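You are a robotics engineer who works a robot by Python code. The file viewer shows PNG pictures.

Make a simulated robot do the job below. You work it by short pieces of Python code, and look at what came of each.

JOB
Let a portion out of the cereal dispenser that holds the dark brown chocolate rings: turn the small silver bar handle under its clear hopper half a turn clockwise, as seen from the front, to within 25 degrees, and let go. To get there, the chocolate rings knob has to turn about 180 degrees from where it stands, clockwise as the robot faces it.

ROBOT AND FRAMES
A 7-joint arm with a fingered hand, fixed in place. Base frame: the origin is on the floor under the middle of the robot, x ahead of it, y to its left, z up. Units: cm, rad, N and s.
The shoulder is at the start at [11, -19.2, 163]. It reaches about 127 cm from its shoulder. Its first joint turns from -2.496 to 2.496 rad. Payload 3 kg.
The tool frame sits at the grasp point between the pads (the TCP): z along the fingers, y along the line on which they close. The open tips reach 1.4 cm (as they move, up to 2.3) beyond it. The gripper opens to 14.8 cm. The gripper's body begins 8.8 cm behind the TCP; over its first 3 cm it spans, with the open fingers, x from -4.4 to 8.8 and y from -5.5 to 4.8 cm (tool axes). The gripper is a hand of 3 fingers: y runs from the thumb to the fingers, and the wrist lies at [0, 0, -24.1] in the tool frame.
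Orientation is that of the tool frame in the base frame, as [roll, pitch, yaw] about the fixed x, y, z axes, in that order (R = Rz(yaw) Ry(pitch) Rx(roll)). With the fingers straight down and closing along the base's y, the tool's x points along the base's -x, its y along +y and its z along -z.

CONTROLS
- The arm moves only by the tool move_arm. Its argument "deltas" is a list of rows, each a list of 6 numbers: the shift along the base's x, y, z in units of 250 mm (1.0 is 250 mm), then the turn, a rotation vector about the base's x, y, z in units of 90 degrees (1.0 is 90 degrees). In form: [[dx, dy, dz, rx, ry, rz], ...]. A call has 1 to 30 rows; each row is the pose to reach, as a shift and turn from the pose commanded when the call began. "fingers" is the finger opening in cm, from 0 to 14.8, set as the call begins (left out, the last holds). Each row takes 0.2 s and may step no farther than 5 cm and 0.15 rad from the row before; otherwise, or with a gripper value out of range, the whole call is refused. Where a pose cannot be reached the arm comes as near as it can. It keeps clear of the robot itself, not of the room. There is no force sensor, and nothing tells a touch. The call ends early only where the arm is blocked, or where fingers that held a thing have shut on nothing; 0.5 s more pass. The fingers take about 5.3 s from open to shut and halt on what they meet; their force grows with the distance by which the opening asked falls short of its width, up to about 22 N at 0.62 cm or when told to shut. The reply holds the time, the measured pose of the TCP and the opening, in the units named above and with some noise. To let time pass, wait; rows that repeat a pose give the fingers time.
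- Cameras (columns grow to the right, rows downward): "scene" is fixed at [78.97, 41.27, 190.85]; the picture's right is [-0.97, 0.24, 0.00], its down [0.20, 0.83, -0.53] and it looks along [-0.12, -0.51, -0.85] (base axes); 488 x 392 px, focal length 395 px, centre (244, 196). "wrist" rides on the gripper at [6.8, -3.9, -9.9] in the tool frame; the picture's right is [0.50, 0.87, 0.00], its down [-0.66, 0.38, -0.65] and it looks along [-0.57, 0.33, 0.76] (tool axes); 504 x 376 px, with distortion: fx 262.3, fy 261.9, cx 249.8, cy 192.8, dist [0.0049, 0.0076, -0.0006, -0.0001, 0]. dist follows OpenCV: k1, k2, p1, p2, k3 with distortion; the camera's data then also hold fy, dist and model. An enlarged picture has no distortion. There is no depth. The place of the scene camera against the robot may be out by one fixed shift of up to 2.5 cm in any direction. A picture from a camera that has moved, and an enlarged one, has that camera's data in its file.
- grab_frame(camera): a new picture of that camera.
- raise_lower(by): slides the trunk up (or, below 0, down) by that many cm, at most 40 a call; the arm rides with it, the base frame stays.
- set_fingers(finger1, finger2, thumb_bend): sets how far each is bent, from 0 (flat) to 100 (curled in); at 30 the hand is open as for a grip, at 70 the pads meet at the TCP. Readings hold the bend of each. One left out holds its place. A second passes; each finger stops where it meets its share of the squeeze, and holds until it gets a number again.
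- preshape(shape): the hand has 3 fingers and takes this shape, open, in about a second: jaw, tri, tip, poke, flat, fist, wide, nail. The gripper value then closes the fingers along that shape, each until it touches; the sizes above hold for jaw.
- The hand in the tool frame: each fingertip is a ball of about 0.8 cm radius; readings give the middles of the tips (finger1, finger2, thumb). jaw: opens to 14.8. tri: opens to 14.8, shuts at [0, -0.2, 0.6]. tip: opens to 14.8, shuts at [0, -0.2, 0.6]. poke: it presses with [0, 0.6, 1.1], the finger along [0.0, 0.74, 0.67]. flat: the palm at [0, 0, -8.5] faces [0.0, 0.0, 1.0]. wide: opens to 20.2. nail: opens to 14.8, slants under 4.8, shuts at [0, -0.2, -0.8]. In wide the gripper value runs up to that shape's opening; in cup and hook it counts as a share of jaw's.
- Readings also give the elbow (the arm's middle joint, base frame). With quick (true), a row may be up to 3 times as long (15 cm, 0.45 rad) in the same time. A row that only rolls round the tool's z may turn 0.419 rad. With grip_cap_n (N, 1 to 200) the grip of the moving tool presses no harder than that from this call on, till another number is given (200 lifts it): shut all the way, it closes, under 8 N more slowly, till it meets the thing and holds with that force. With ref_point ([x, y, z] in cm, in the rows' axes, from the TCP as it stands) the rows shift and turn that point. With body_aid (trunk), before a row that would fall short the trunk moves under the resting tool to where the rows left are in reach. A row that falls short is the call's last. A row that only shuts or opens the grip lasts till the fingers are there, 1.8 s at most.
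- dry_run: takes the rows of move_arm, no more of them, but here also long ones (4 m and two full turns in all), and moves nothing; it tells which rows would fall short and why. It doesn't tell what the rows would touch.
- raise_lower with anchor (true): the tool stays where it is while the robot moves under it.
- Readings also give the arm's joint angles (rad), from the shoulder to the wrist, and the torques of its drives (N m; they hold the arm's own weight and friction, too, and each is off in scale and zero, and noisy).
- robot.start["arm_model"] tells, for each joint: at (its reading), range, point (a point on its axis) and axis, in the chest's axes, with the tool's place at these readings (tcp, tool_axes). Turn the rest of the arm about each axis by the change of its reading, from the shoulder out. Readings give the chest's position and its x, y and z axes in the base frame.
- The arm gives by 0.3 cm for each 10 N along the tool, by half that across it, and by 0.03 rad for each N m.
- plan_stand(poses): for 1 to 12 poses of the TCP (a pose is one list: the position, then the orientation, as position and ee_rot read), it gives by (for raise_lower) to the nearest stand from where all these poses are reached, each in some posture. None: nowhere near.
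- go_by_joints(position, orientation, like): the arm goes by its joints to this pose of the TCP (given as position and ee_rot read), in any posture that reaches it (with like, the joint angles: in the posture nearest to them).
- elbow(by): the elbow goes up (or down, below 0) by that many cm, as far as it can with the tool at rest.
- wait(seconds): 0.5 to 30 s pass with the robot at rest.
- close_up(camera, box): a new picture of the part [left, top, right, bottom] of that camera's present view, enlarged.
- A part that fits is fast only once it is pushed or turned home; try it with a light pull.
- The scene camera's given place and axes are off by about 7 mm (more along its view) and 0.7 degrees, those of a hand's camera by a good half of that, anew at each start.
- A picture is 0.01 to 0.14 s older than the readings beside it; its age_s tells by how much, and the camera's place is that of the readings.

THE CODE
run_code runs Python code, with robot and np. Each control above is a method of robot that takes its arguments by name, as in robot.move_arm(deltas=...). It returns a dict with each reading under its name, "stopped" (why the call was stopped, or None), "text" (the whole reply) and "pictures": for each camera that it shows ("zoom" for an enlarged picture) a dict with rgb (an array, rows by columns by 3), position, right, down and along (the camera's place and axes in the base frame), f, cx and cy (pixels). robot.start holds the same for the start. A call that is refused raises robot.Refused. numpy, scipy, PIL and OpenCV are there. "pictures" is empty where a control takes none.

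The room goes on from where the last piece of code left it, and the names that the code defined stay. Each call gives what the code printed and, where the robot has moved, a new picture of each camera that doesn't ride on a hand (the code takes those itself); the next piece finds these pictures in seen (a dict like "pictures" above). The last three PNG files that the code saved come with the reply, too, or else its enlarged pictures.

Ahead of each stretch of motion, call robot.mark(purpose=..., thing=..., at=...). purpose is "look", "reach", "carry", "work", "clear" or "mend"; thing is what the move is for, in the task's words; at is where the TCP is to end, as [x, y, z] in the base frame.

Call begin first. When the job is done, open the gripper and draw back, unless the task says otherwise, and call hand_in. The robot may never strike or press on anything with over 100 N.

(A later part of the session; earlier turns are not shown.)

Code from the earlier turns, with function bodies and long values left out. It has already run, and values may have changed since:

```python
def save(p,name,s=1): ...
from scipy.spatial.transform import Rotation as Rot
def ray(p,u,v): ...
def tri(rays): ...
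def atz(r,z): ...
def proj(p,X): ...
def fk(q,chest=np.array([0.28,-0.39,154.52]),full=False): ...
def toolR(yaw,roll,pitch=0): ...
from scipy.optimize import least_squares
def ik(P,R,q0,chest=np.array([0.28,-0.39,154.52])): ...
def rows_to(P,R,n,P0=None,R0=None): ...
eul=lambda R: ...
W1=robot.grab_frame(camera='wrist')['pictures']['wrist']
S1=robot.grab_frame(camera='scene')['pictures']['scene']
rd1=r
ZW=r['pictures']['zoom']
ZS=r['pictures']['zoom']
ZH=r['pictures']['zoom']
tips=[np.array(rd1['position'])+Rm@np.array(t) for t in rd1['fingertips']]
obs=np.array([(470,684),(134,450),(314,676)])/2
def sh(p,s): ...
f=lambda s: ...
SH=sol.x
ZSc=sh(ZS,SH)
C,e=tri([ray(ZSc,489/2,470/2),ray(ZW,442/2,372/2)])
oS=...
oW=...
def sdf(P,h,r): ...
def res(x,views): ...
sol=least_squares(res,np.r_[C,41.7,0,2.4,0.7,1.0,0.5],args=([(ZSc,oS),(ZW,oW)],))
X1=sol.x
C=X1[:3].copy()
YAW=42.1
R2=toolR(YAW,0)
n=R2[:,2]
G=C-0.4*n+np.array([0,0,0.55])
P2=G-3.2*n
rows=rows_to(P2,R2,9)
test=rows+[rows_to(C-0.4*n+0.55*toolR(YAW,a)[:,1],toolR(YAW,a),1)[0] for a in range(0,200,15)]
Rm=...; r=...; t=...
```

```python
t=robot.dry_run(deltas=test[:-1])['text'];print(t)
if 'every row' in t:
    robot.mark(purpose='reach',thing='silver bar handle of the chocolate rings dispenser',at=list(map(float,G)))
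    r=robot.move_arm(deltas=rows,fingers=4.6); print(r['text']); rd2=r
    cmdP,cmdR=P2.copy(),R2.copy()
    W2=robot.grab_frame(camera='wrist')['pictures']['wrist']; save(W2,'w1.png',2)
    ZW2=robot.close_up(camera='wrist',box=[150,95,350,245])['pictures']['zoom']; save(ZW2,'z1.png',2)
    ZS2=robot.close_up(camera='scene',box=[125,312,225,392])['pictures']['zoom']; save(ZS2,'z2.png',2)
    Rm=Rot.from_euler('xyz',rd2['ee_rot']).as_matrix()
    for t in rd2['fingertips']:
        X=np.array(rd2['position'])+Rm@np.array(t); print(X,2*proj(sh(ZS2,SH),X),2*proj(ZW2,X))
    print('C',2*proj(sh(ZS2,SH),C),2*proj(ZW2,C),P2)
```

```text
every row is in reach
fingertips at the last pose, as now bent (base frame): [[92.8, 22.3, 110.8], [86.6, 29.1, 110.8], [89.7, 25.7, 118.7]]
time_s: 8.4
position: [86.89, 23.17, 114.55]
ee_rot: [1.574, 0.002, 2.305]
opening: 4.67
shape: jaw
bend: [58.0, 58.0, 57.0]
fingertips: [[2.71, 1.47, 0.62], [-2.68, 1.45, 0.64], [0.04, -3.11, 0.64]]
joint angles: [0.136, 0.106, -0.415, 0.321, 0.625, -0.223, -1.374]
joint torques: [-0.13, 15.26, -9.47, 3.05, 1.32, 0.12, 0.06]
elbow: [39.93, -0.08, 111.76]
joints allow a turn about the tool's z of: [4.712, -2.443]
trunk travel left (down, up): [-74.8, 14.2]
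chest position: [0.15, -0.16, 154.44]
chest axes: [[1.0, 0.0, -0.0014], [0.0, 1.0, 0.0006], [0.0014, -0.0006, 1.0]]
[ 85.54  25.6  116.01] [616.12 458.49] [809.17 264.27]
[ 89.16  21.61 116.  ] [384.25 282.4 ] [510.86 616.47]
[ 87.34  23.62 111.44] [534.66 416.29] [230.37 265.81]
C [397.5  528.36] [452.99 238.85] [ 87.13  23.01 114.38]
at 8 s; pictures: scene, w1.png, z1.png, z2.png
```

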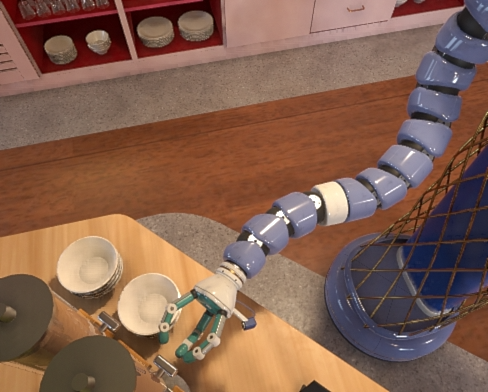

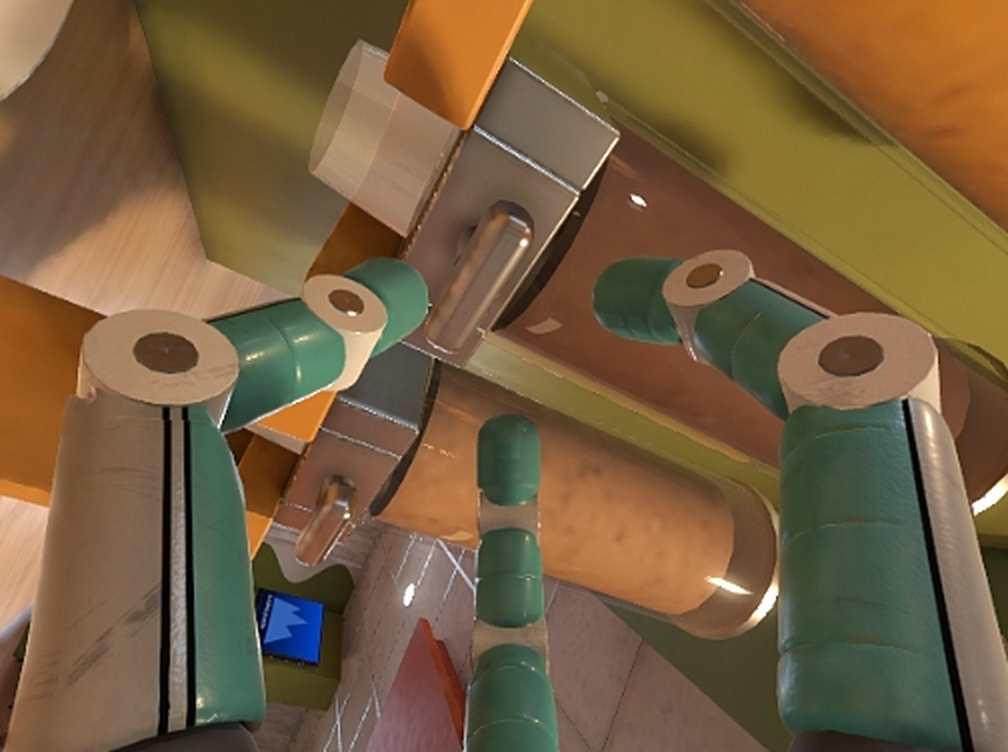

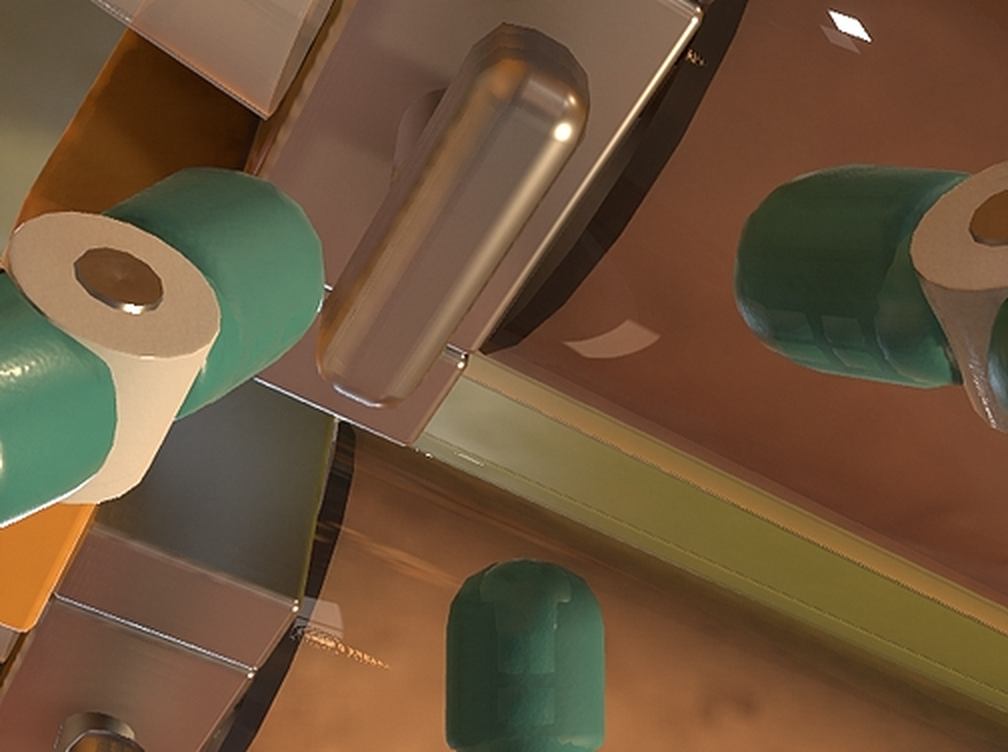

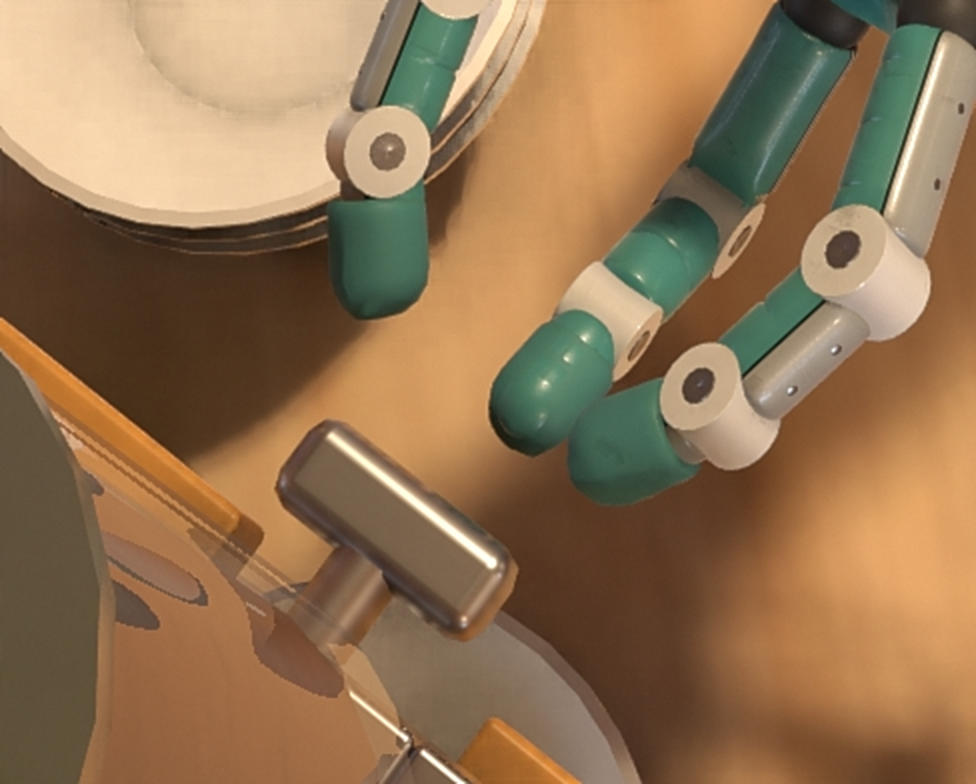

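```python
oW2=np.array([(505,23),(540,32),(572,52),(589,92),(586,135),(530,225),(470,315),(420,390),(400,406),(370,406),(330,388),(318,365),(320,320),(360,240),(455,80),(478,42)])/2
oS2=np.array([(330,419),(310,430),(277,478),(278,498),(300,520),(395,591),(450,636),(470,638),(490,622),(516,582),(514,558),(440,496),(380,449),(345,425)])/2
tips2=[np.array(rd2['position'])+Rm@np.array(t) for t in rd2['fingertips']]
obs2=np.array([(615,455),(378,272),(535,409)])/2
f=lambda s:np.r_[np.concatenate([proj(sh(ZS2,s),X)-o for X,o in zip(tips2,obs2)]),(s-SH)*3.0]
SH2=least_squares(f,SH).x;print(SH2)
wsh=-0.13*ZW2['right']-0.03*ZW2['down']
sol=least_squares(res,X1,args=([(sh(ZS2,SH2),oS2),(sh(ZW2,wsh),oW2)],));print(sol.x,np.abs(sol.fun).max())
X2=sol.x
print('in tool',Rm.T@(X2[:3]-rd2['position']))
for i in range(3):
    r=robot.grab_frame(camera='wrist');print(r.get('position'),r['pictures']['wrist']['position'])
print(ZW2['position'],np.array(rd2['position'])+Rm@[6.8,-3.9,-9.9])
```

```text
[-0.03 -1.61 -1.68]
[ 89.82  25.48 113.56  42.44   0.03   2.36   0.69   0.85   0.47] 0.03832217421973971
in tool [-0.25 -0.97  3.73]
None [ 75.05  21.58 110.45]
None [ 75.05  21.58 110.45]
None [ 75.05  21.58 110.45]
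[ 75.05  21.58 110.45] [ 74.98  21.57 110.67]
at 8 s; pictures: none, as the robot has not moved
```

```python
C=np.array([89.93,25.37,113.63]); YAW=42.3
R3=toolR(YAW,0); n=R3[:,2]; l=R3[:,0]
G=C-0.45*n+np.array([0,0,0.6])
robot.mark(purpose='reach',thing='silver bar handle of the chocolate rings dispenser',at=list(map(float,G)))
r=robot.move_arm(deltas=rows_to(G,R3,4),fingers=3.2); cmdP,cmdR=G.copy(),R3.copy(); print(r['position'],r['stopped'],r['joint torques'])
r=robot.move_arm(deltas=[[0]*6],fingers=0); print(r['text']); rd3=r
def look():
    global ZW3,ZS3
    ZW3=robot.close_up(camera='wrist',box=[150,115,350,265])['pictures']['zoom']; save(ZW3,'z1.png',2)
    ZS3=robot.close_up(camera='scene',box=[125,312,225,392])['pictures']['zoom']; save(ZS3,'z2.png',2)
look()
```

```text
[89.27, 25.36, 114.34] None [-0.05, 14.51, -9.0, 3.23, 1.25, -0.24, -0.02]
time_s: 12.4
position: [89.48, 25.29, 114.31]
ee_rot: [1.571, 0.0, 2.308]
opening: 1.42
shape: jaw
bend: [71.0, 71.0, 63.0]
fingertips: [[0.5, 0.35, 0.54], [-0.5, 0.41, 0.5], [0.09, -1.96, 0.56]]
joint angles: [0.141, 0.141, -0.4, 0.278, 0.716, -0.185, -1.407]
joint torques: [0.9, 13.9, -8.58, 4.55, 1.28, 0.19, -0.01]
elbow: [42.69, -0.4, 112.77]
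joints allow a turn about the tool's z of: [4.712, -2.094]
trunk travel left (down, up): [-74.8, 14.2]
chest position: [0.19, -0.14, 154.44]
chest axes: [[1.0, 0.0001, -0.0017], [-0.0001, 1.0, 0.0004], [0.0017, -0.0004, 1.0]]
at 12 s; pictures: scene, z1.png, z2.png
```

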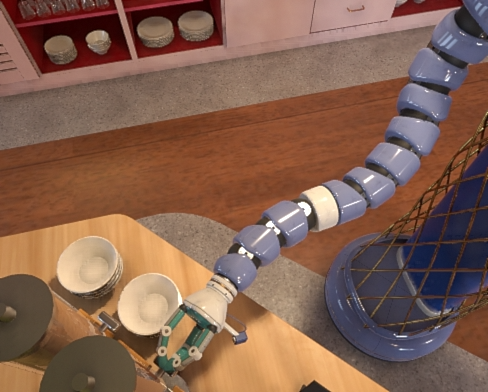

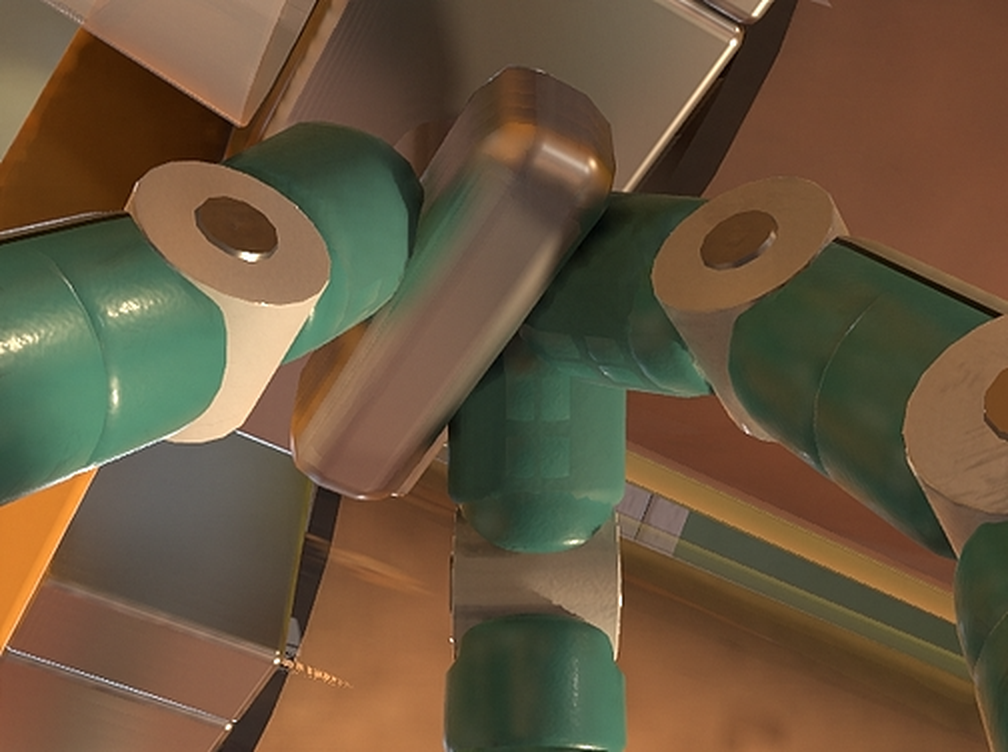

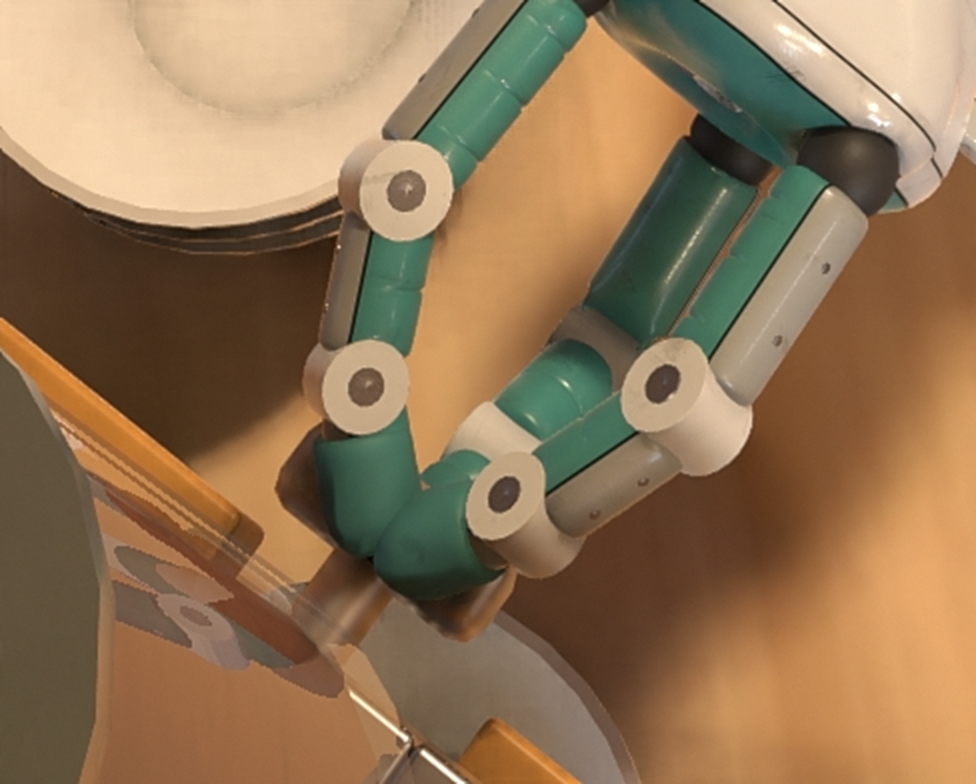

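```python
oW3=np.array([(505,68),(540,70),(585,93),(610,125),(613,175),(603,213),(540,300),(490,368),(450,420),(400,490),(365,499),(320,487),(296,465),(293,425),(430,190),(470,102)])/2
def fit_bar(p,o,x0):
    ws=-0.13*p['right']-0.03*p['down']
    def f(y):
        x=x0.copy();x[:3]=y[:3];x[4]=y[3];return np.r_[res(x,[(sh(p,ws),o)]),0.1*(y[:3]-x0[:3])]
    s=least_squares(f,np.r_[x0[:3],x0[4]]);return s.x,np.abs(s.fun).max()
y,e=fit_bar(ZW3,oW3,X2);print(y,e)
Rm=Rot.from_euler('xyz',rd3['ee_rot']).as_matrix()
T=ZW3['position']-Rm@[6.8,-3.9,-9.9];print(T,G,Rm.T@(y[:3]-T))
```

```text
[ 89.81  25.49 113.45  -0.11] 0.12605935784865896
[ 89.3   25.37 114.16] [ 89.6   25.07 114.23] [-0.25 -0.71  0.46]
at 12 s; pictures: none, as the robot has not moved
```

```python
refT=np.array([-0.15,-0.72,0.0])
A=cmdP+cmdR@refT
def turn(deg,N):
    global cmdP,cmdR
    w=np.minimum(1,np.minimum(np.arange(1,N+1),np.arange(N,0,-1))/2); ss=np.cumsum(w)/w.sum()
    rows=[]
    for s in ss:
        rv=n*np.radians(deg)*s; R=Rot.from_rotvec(rv).as_matrix()@cmdR; P=A-R@refT
        rows.append(list(map(float,np.r_[(P-cmdP)/25,rv/(np.pi/2)])))
    robot.mark(purpose='work',thing='silver bar handle of the chocolate rings dispenser',at=list(map(float,P)))
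    r=robot.move_arm(deltas=rows); cmdP,cmdR=P,R
    return r
rd4=turn(75,11);print(rd4['text']);look()
```

```text
time_s: 15.7
position: [89.97, 24.6, 113.97]
ee_rot: [1.587, -1.309, 2.29]
opening: 1.36
shape: jaw
bend: [71.0, 71.0, 63.0]
fingertips: [[0.5, 0.35, 0.54], [-0.4, 0.52, 0.57], [0.09, -1.96, 0.56]]
joint angles: [0.426, 0.119, -0.532, 0.215, 0.661, -0.185, -0.326]
joint torques: [-1.2, 14.44, -18.11, 1.86, 1.78, -2.44, 0.07]
elbow: [43.38, -1.36, 114.97]
joints allow a turn about the tool's z of: [3.491, -3.316]
trunk travel left (down, up): [-74.8, 14.2]
chest position: [0.15, 0.01, 154.59]
chest axes: [[1.0, -0.0002, -0.002], [0.0002, 1.0, 0.0006], [0.002, -0.0006, 1.0]]
at 16 s; pictures: scene, z1.png, z2.png
```

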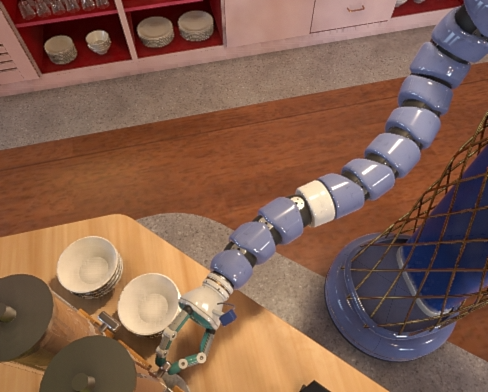

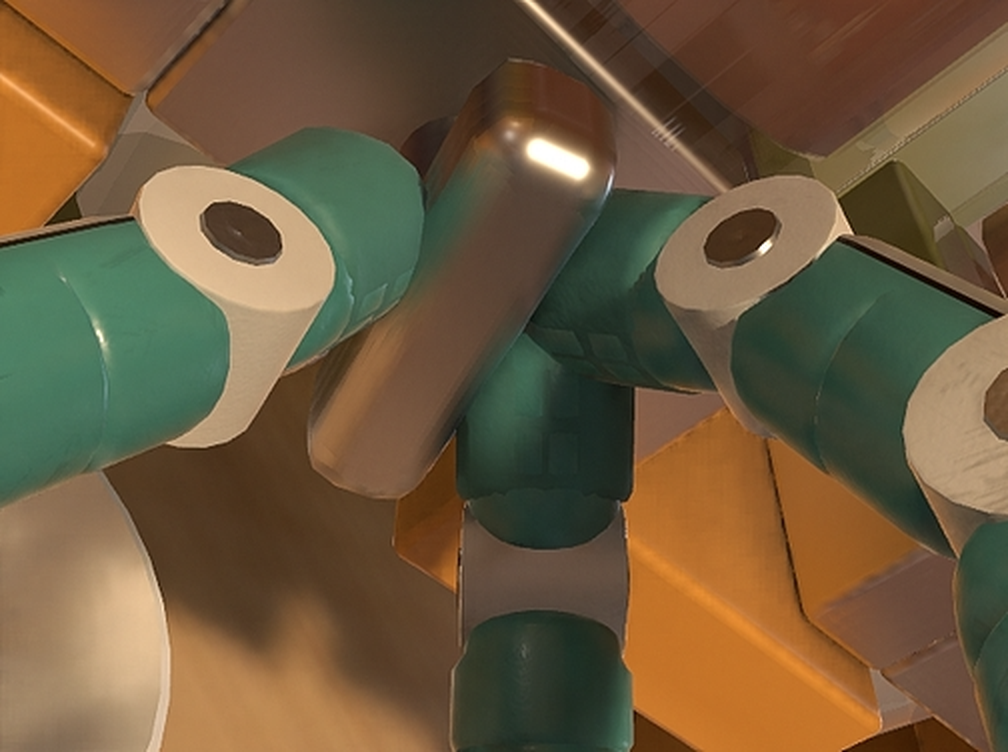

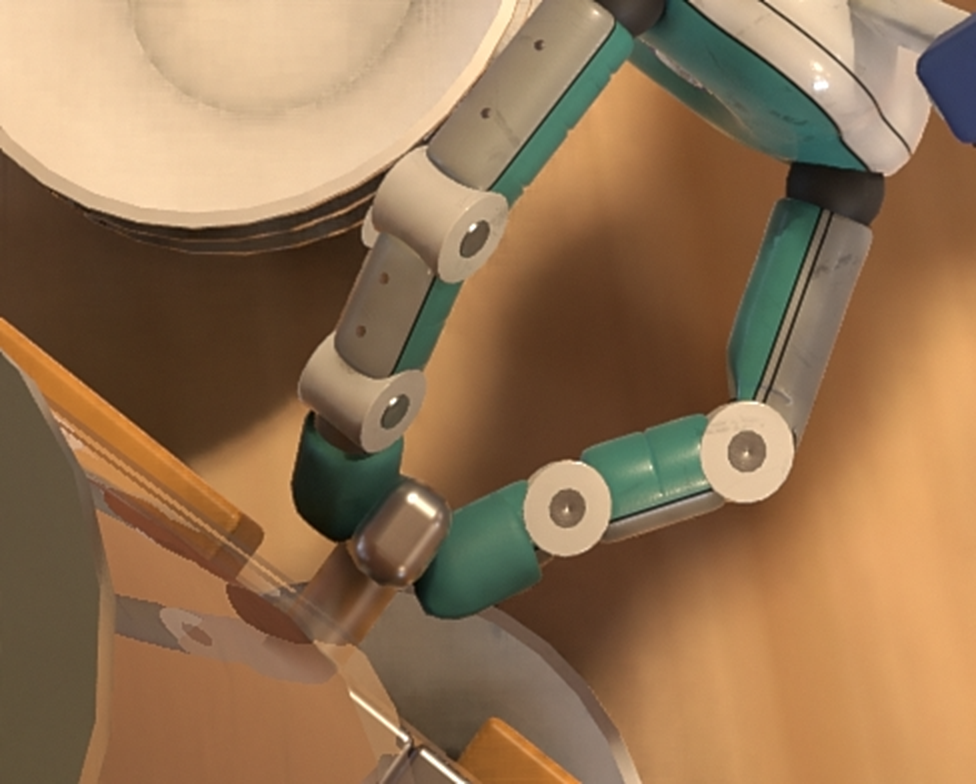

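```python
rd5=turn(107,15);print(rd5['text']);look()
W5=robot.grab_frame(camera='wrist')['pictures']['wrist']; save(W5,'w1.png',2)
```

```text
time_s: 19.7
position: [89.59, 24.95, 112.73]
ee_rot: [-1.576, 0.038, -0.833]
opening: 1.37
shape: jaw
bend: [70.0, 71.0, 63.0]
fingertips: [[0.58, 0.41, 0.65], [-0.31, 0.44, 0.54], [0.09, -1.96, 0.56]]
joint angles: [0.515, 0.101, -0.574, 0.194, 0.625, -0.182, 1.473]
joint torques: [-2.74, 15.11, -26.03, -1.11, 2.09, -5.74, -0.04]
elbow: [42.8, -1.07, 114.37]
joints allow a turn about the tool's z of: [1.745, -5.061]
trunk travel left (down, up): [-74.8, 14.2]
chest position: [0.4, -0.15, 153.33]
chest axes: [[1.0, -0.0001, -0.0024], [0.0001, 1.0, 0.0007], [0.0024, -0.0007, 1.0]]
at 20 s; pictures: scene, z1.png, z2.png, w1.png
```

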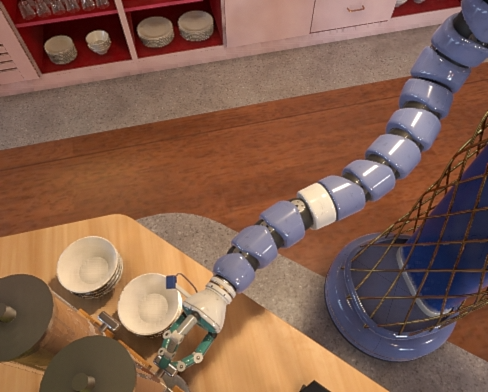

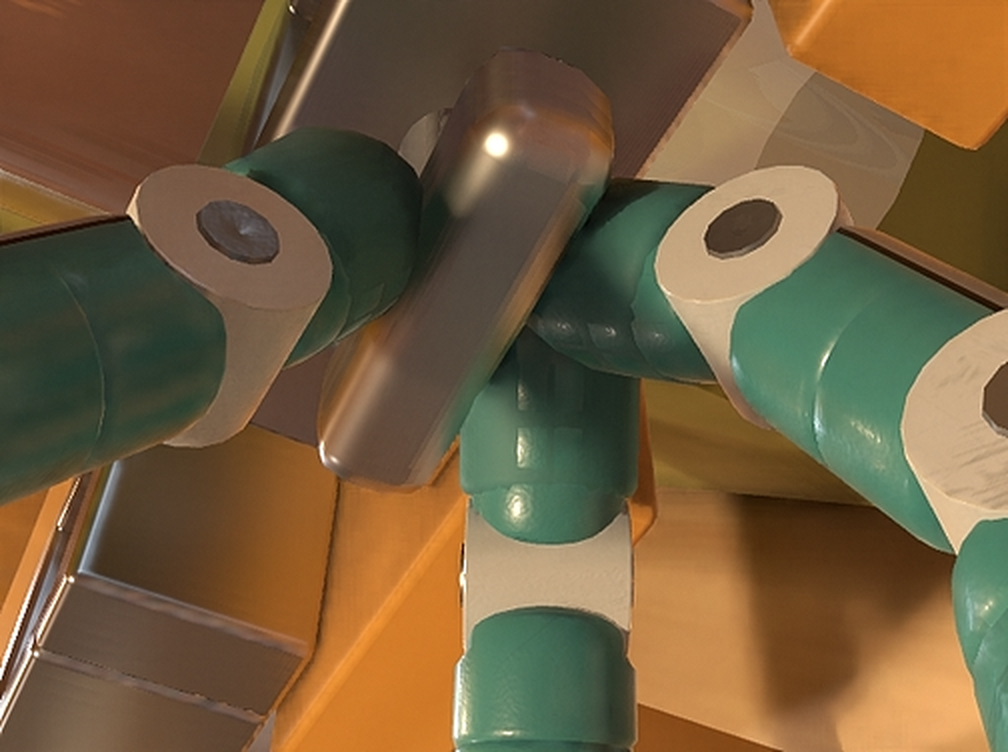

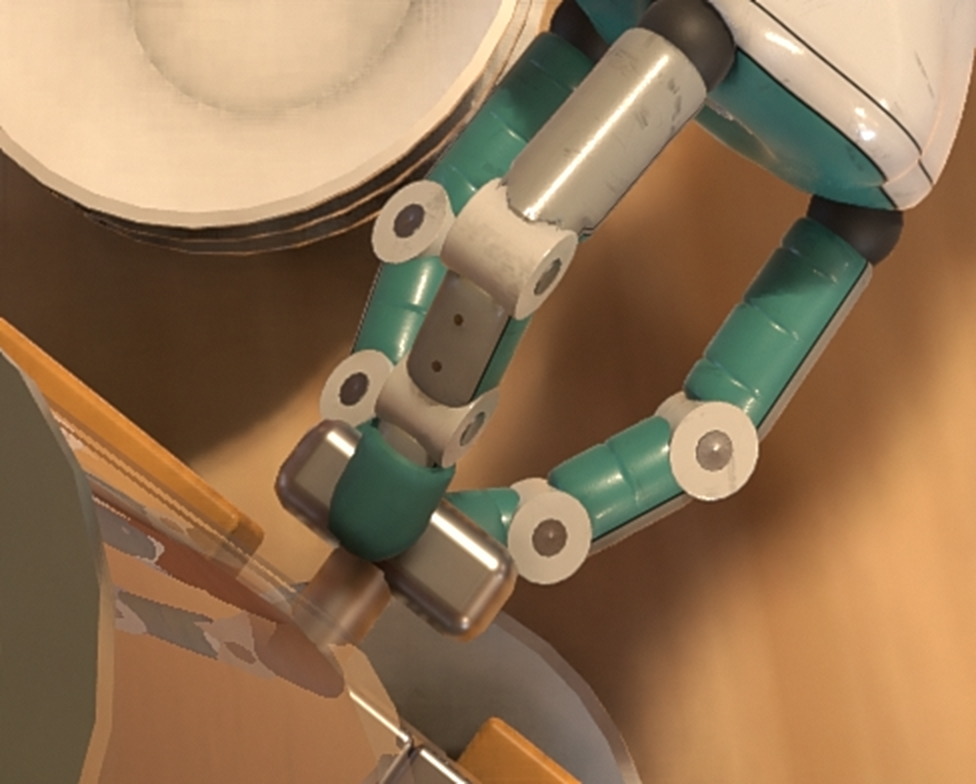

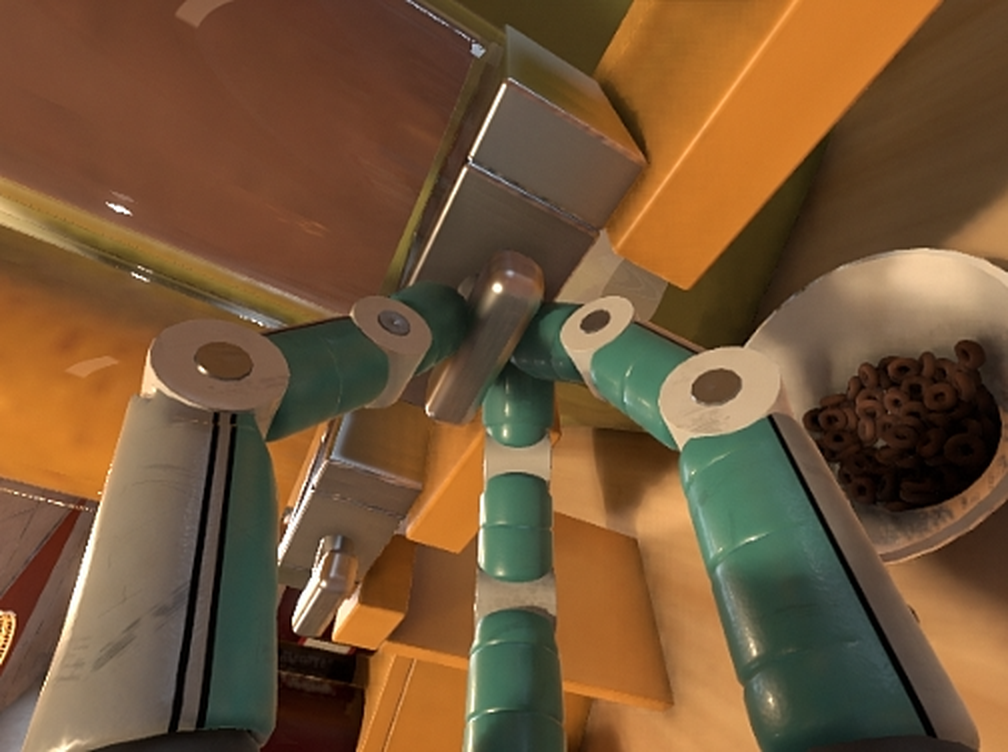

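```python
PB=cmdP-17*n+np.array([0,0,3.0])
rows=rows_to(PB,cmdR,8)
t=robot.dry_run(deltas=rows)['text'];print(t)
if 'every row' in t:
    robot.mark(purpose='clear',thing='silver bar handle of the chocolate rings dispenser',at=list(map(float,PB)))
    r=robot.move_arm(deltas=[[0]*6],fingers=4.0);print(r['opening'],r['fingertips'],r['position'])
    if r['opening']>3:
        r=robot.move_arm(deltas=rows,fingers=9.0);print(r['text']);cmdP=PB
    W6=robot.grab_frame(camera='wrist')['pictures']['wrist']; save(W6,'w1.png',2)
    u,v=proj(W6,X2[:3]);print(u,v)
    b=[int(u-65),max(0,int(v-48))];ZW6=robot.close_up(camera='wrist',box=b+[b[0]+130,b[1]+97])['pictures']['zoom']; save(ZW6,'z1.png',2)
    ZS6=robot.close_up(camera='scene',box=[0,220,220,392])['pictures']['zoom']; save(ZS6,'z2.png',1.5)
```

```text
every row is in reach
fingertips at the last pose, as now bent (base frame): [[77.8, 13.6, 115.5], [77.1, 14.2, 115.4], [77.4, 13.9, 117.9]]
4.07 [[2.51, 1.42, 0.59], [-2.45, 1.44, 0.58], [0.0, -2.84, 0.61]] [89.46, 25.13, 113.01]
time_s: 23.1
position: [77.06, 13.43, 116.06]
ee_rot: [-1.571, 0.033, -0.833]
opening: 8.98
shape: jaw
bend: [46.0, 46.0, 46.0]
fingertips: [[4.63, 2.68, 0.57], [-4.49, 2.64, 0.59], [0.02, -5.32, 0.55]]
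joint angles: [0.096, -0.007, -0.524, 0.485, 0.428, -0.387, 1.78]
joint torques: [1.17, 11.54, -6.19, 1.96, 2.07, 0.29, -0.08]
elbow: [30.36, 0.52, 112.09]
joints allow a turn about the tool's z of: [1.396, -6.283]
trunk travel left (down, up): [-73.6, 15.4]
chest position: [0.16, -0.03, 153.39]
chest axes: [[1.0, 0.0001, -0.0009], [-0.0001, 1.0, 0.0007], [0.0009, -0.0007, 1.0]]
266.93049362775616 86.70037424734625
at 23 s; pictures: scene, w1.png, z1.png, z2.png
```

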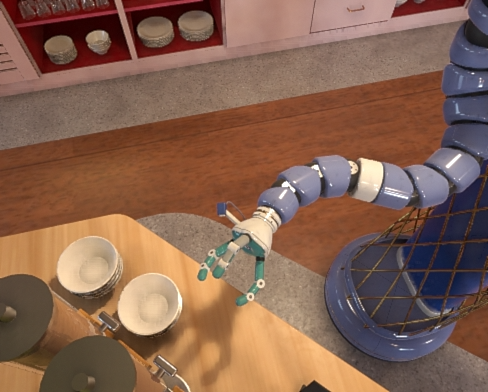

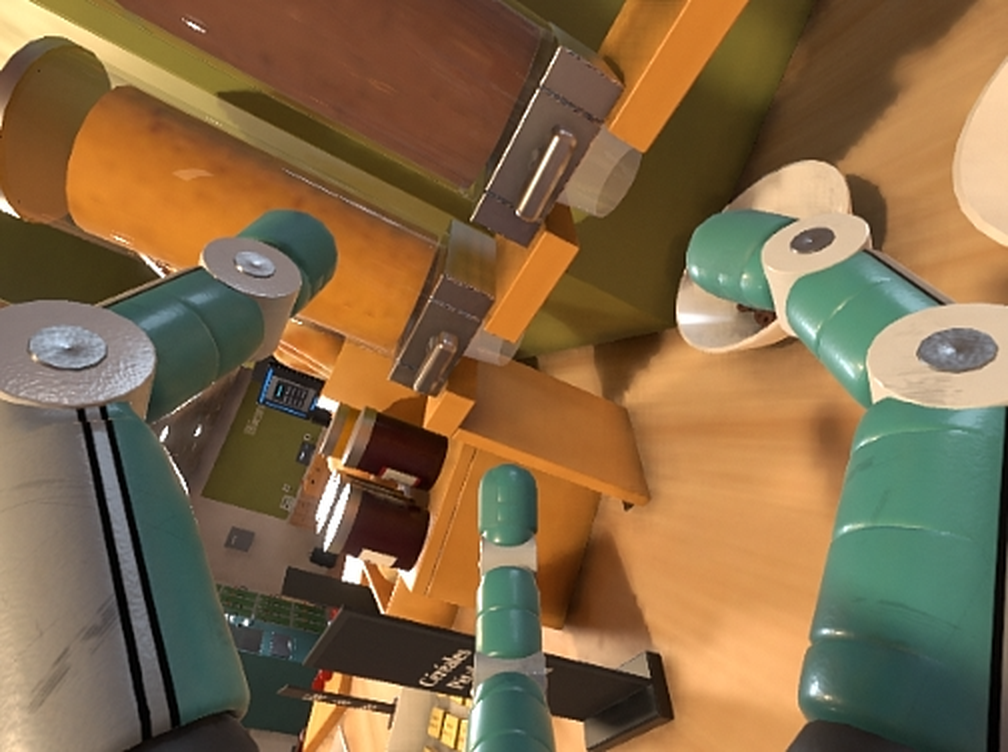

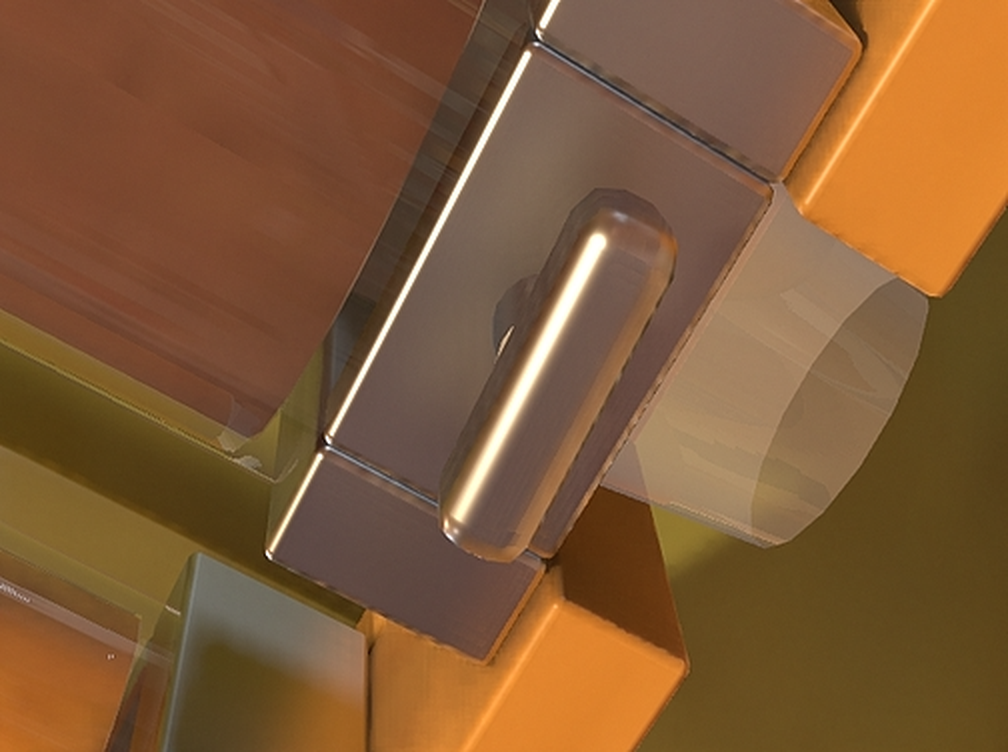

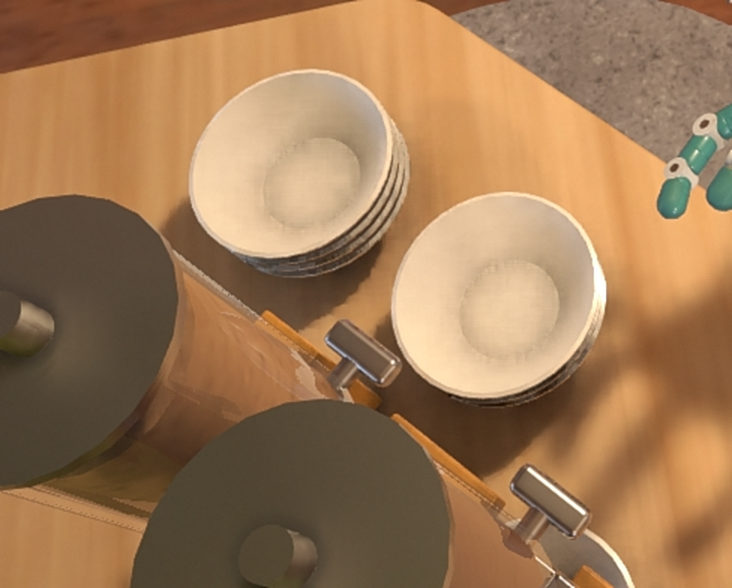

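```python
o=np.array([(597,188),(630,191),(660,210),(677,245),(670,285),(610,395),(550,505),(518,558),(490,562),(445,540),(438,520),(443,475),(490,375),(550,258),(572,210)])/2
x0=X2.copy();x0[4]=180
print(fit_bar(ZW6,o,x0))
```

```text
(array([ 89.85,  25.27, 113.21, 177.25]), np.float64(0.03891601999485261))
at 23 s; pictures: none, as the robot has not moved
```

Request:
hand_in()

```text
Handed in.
```

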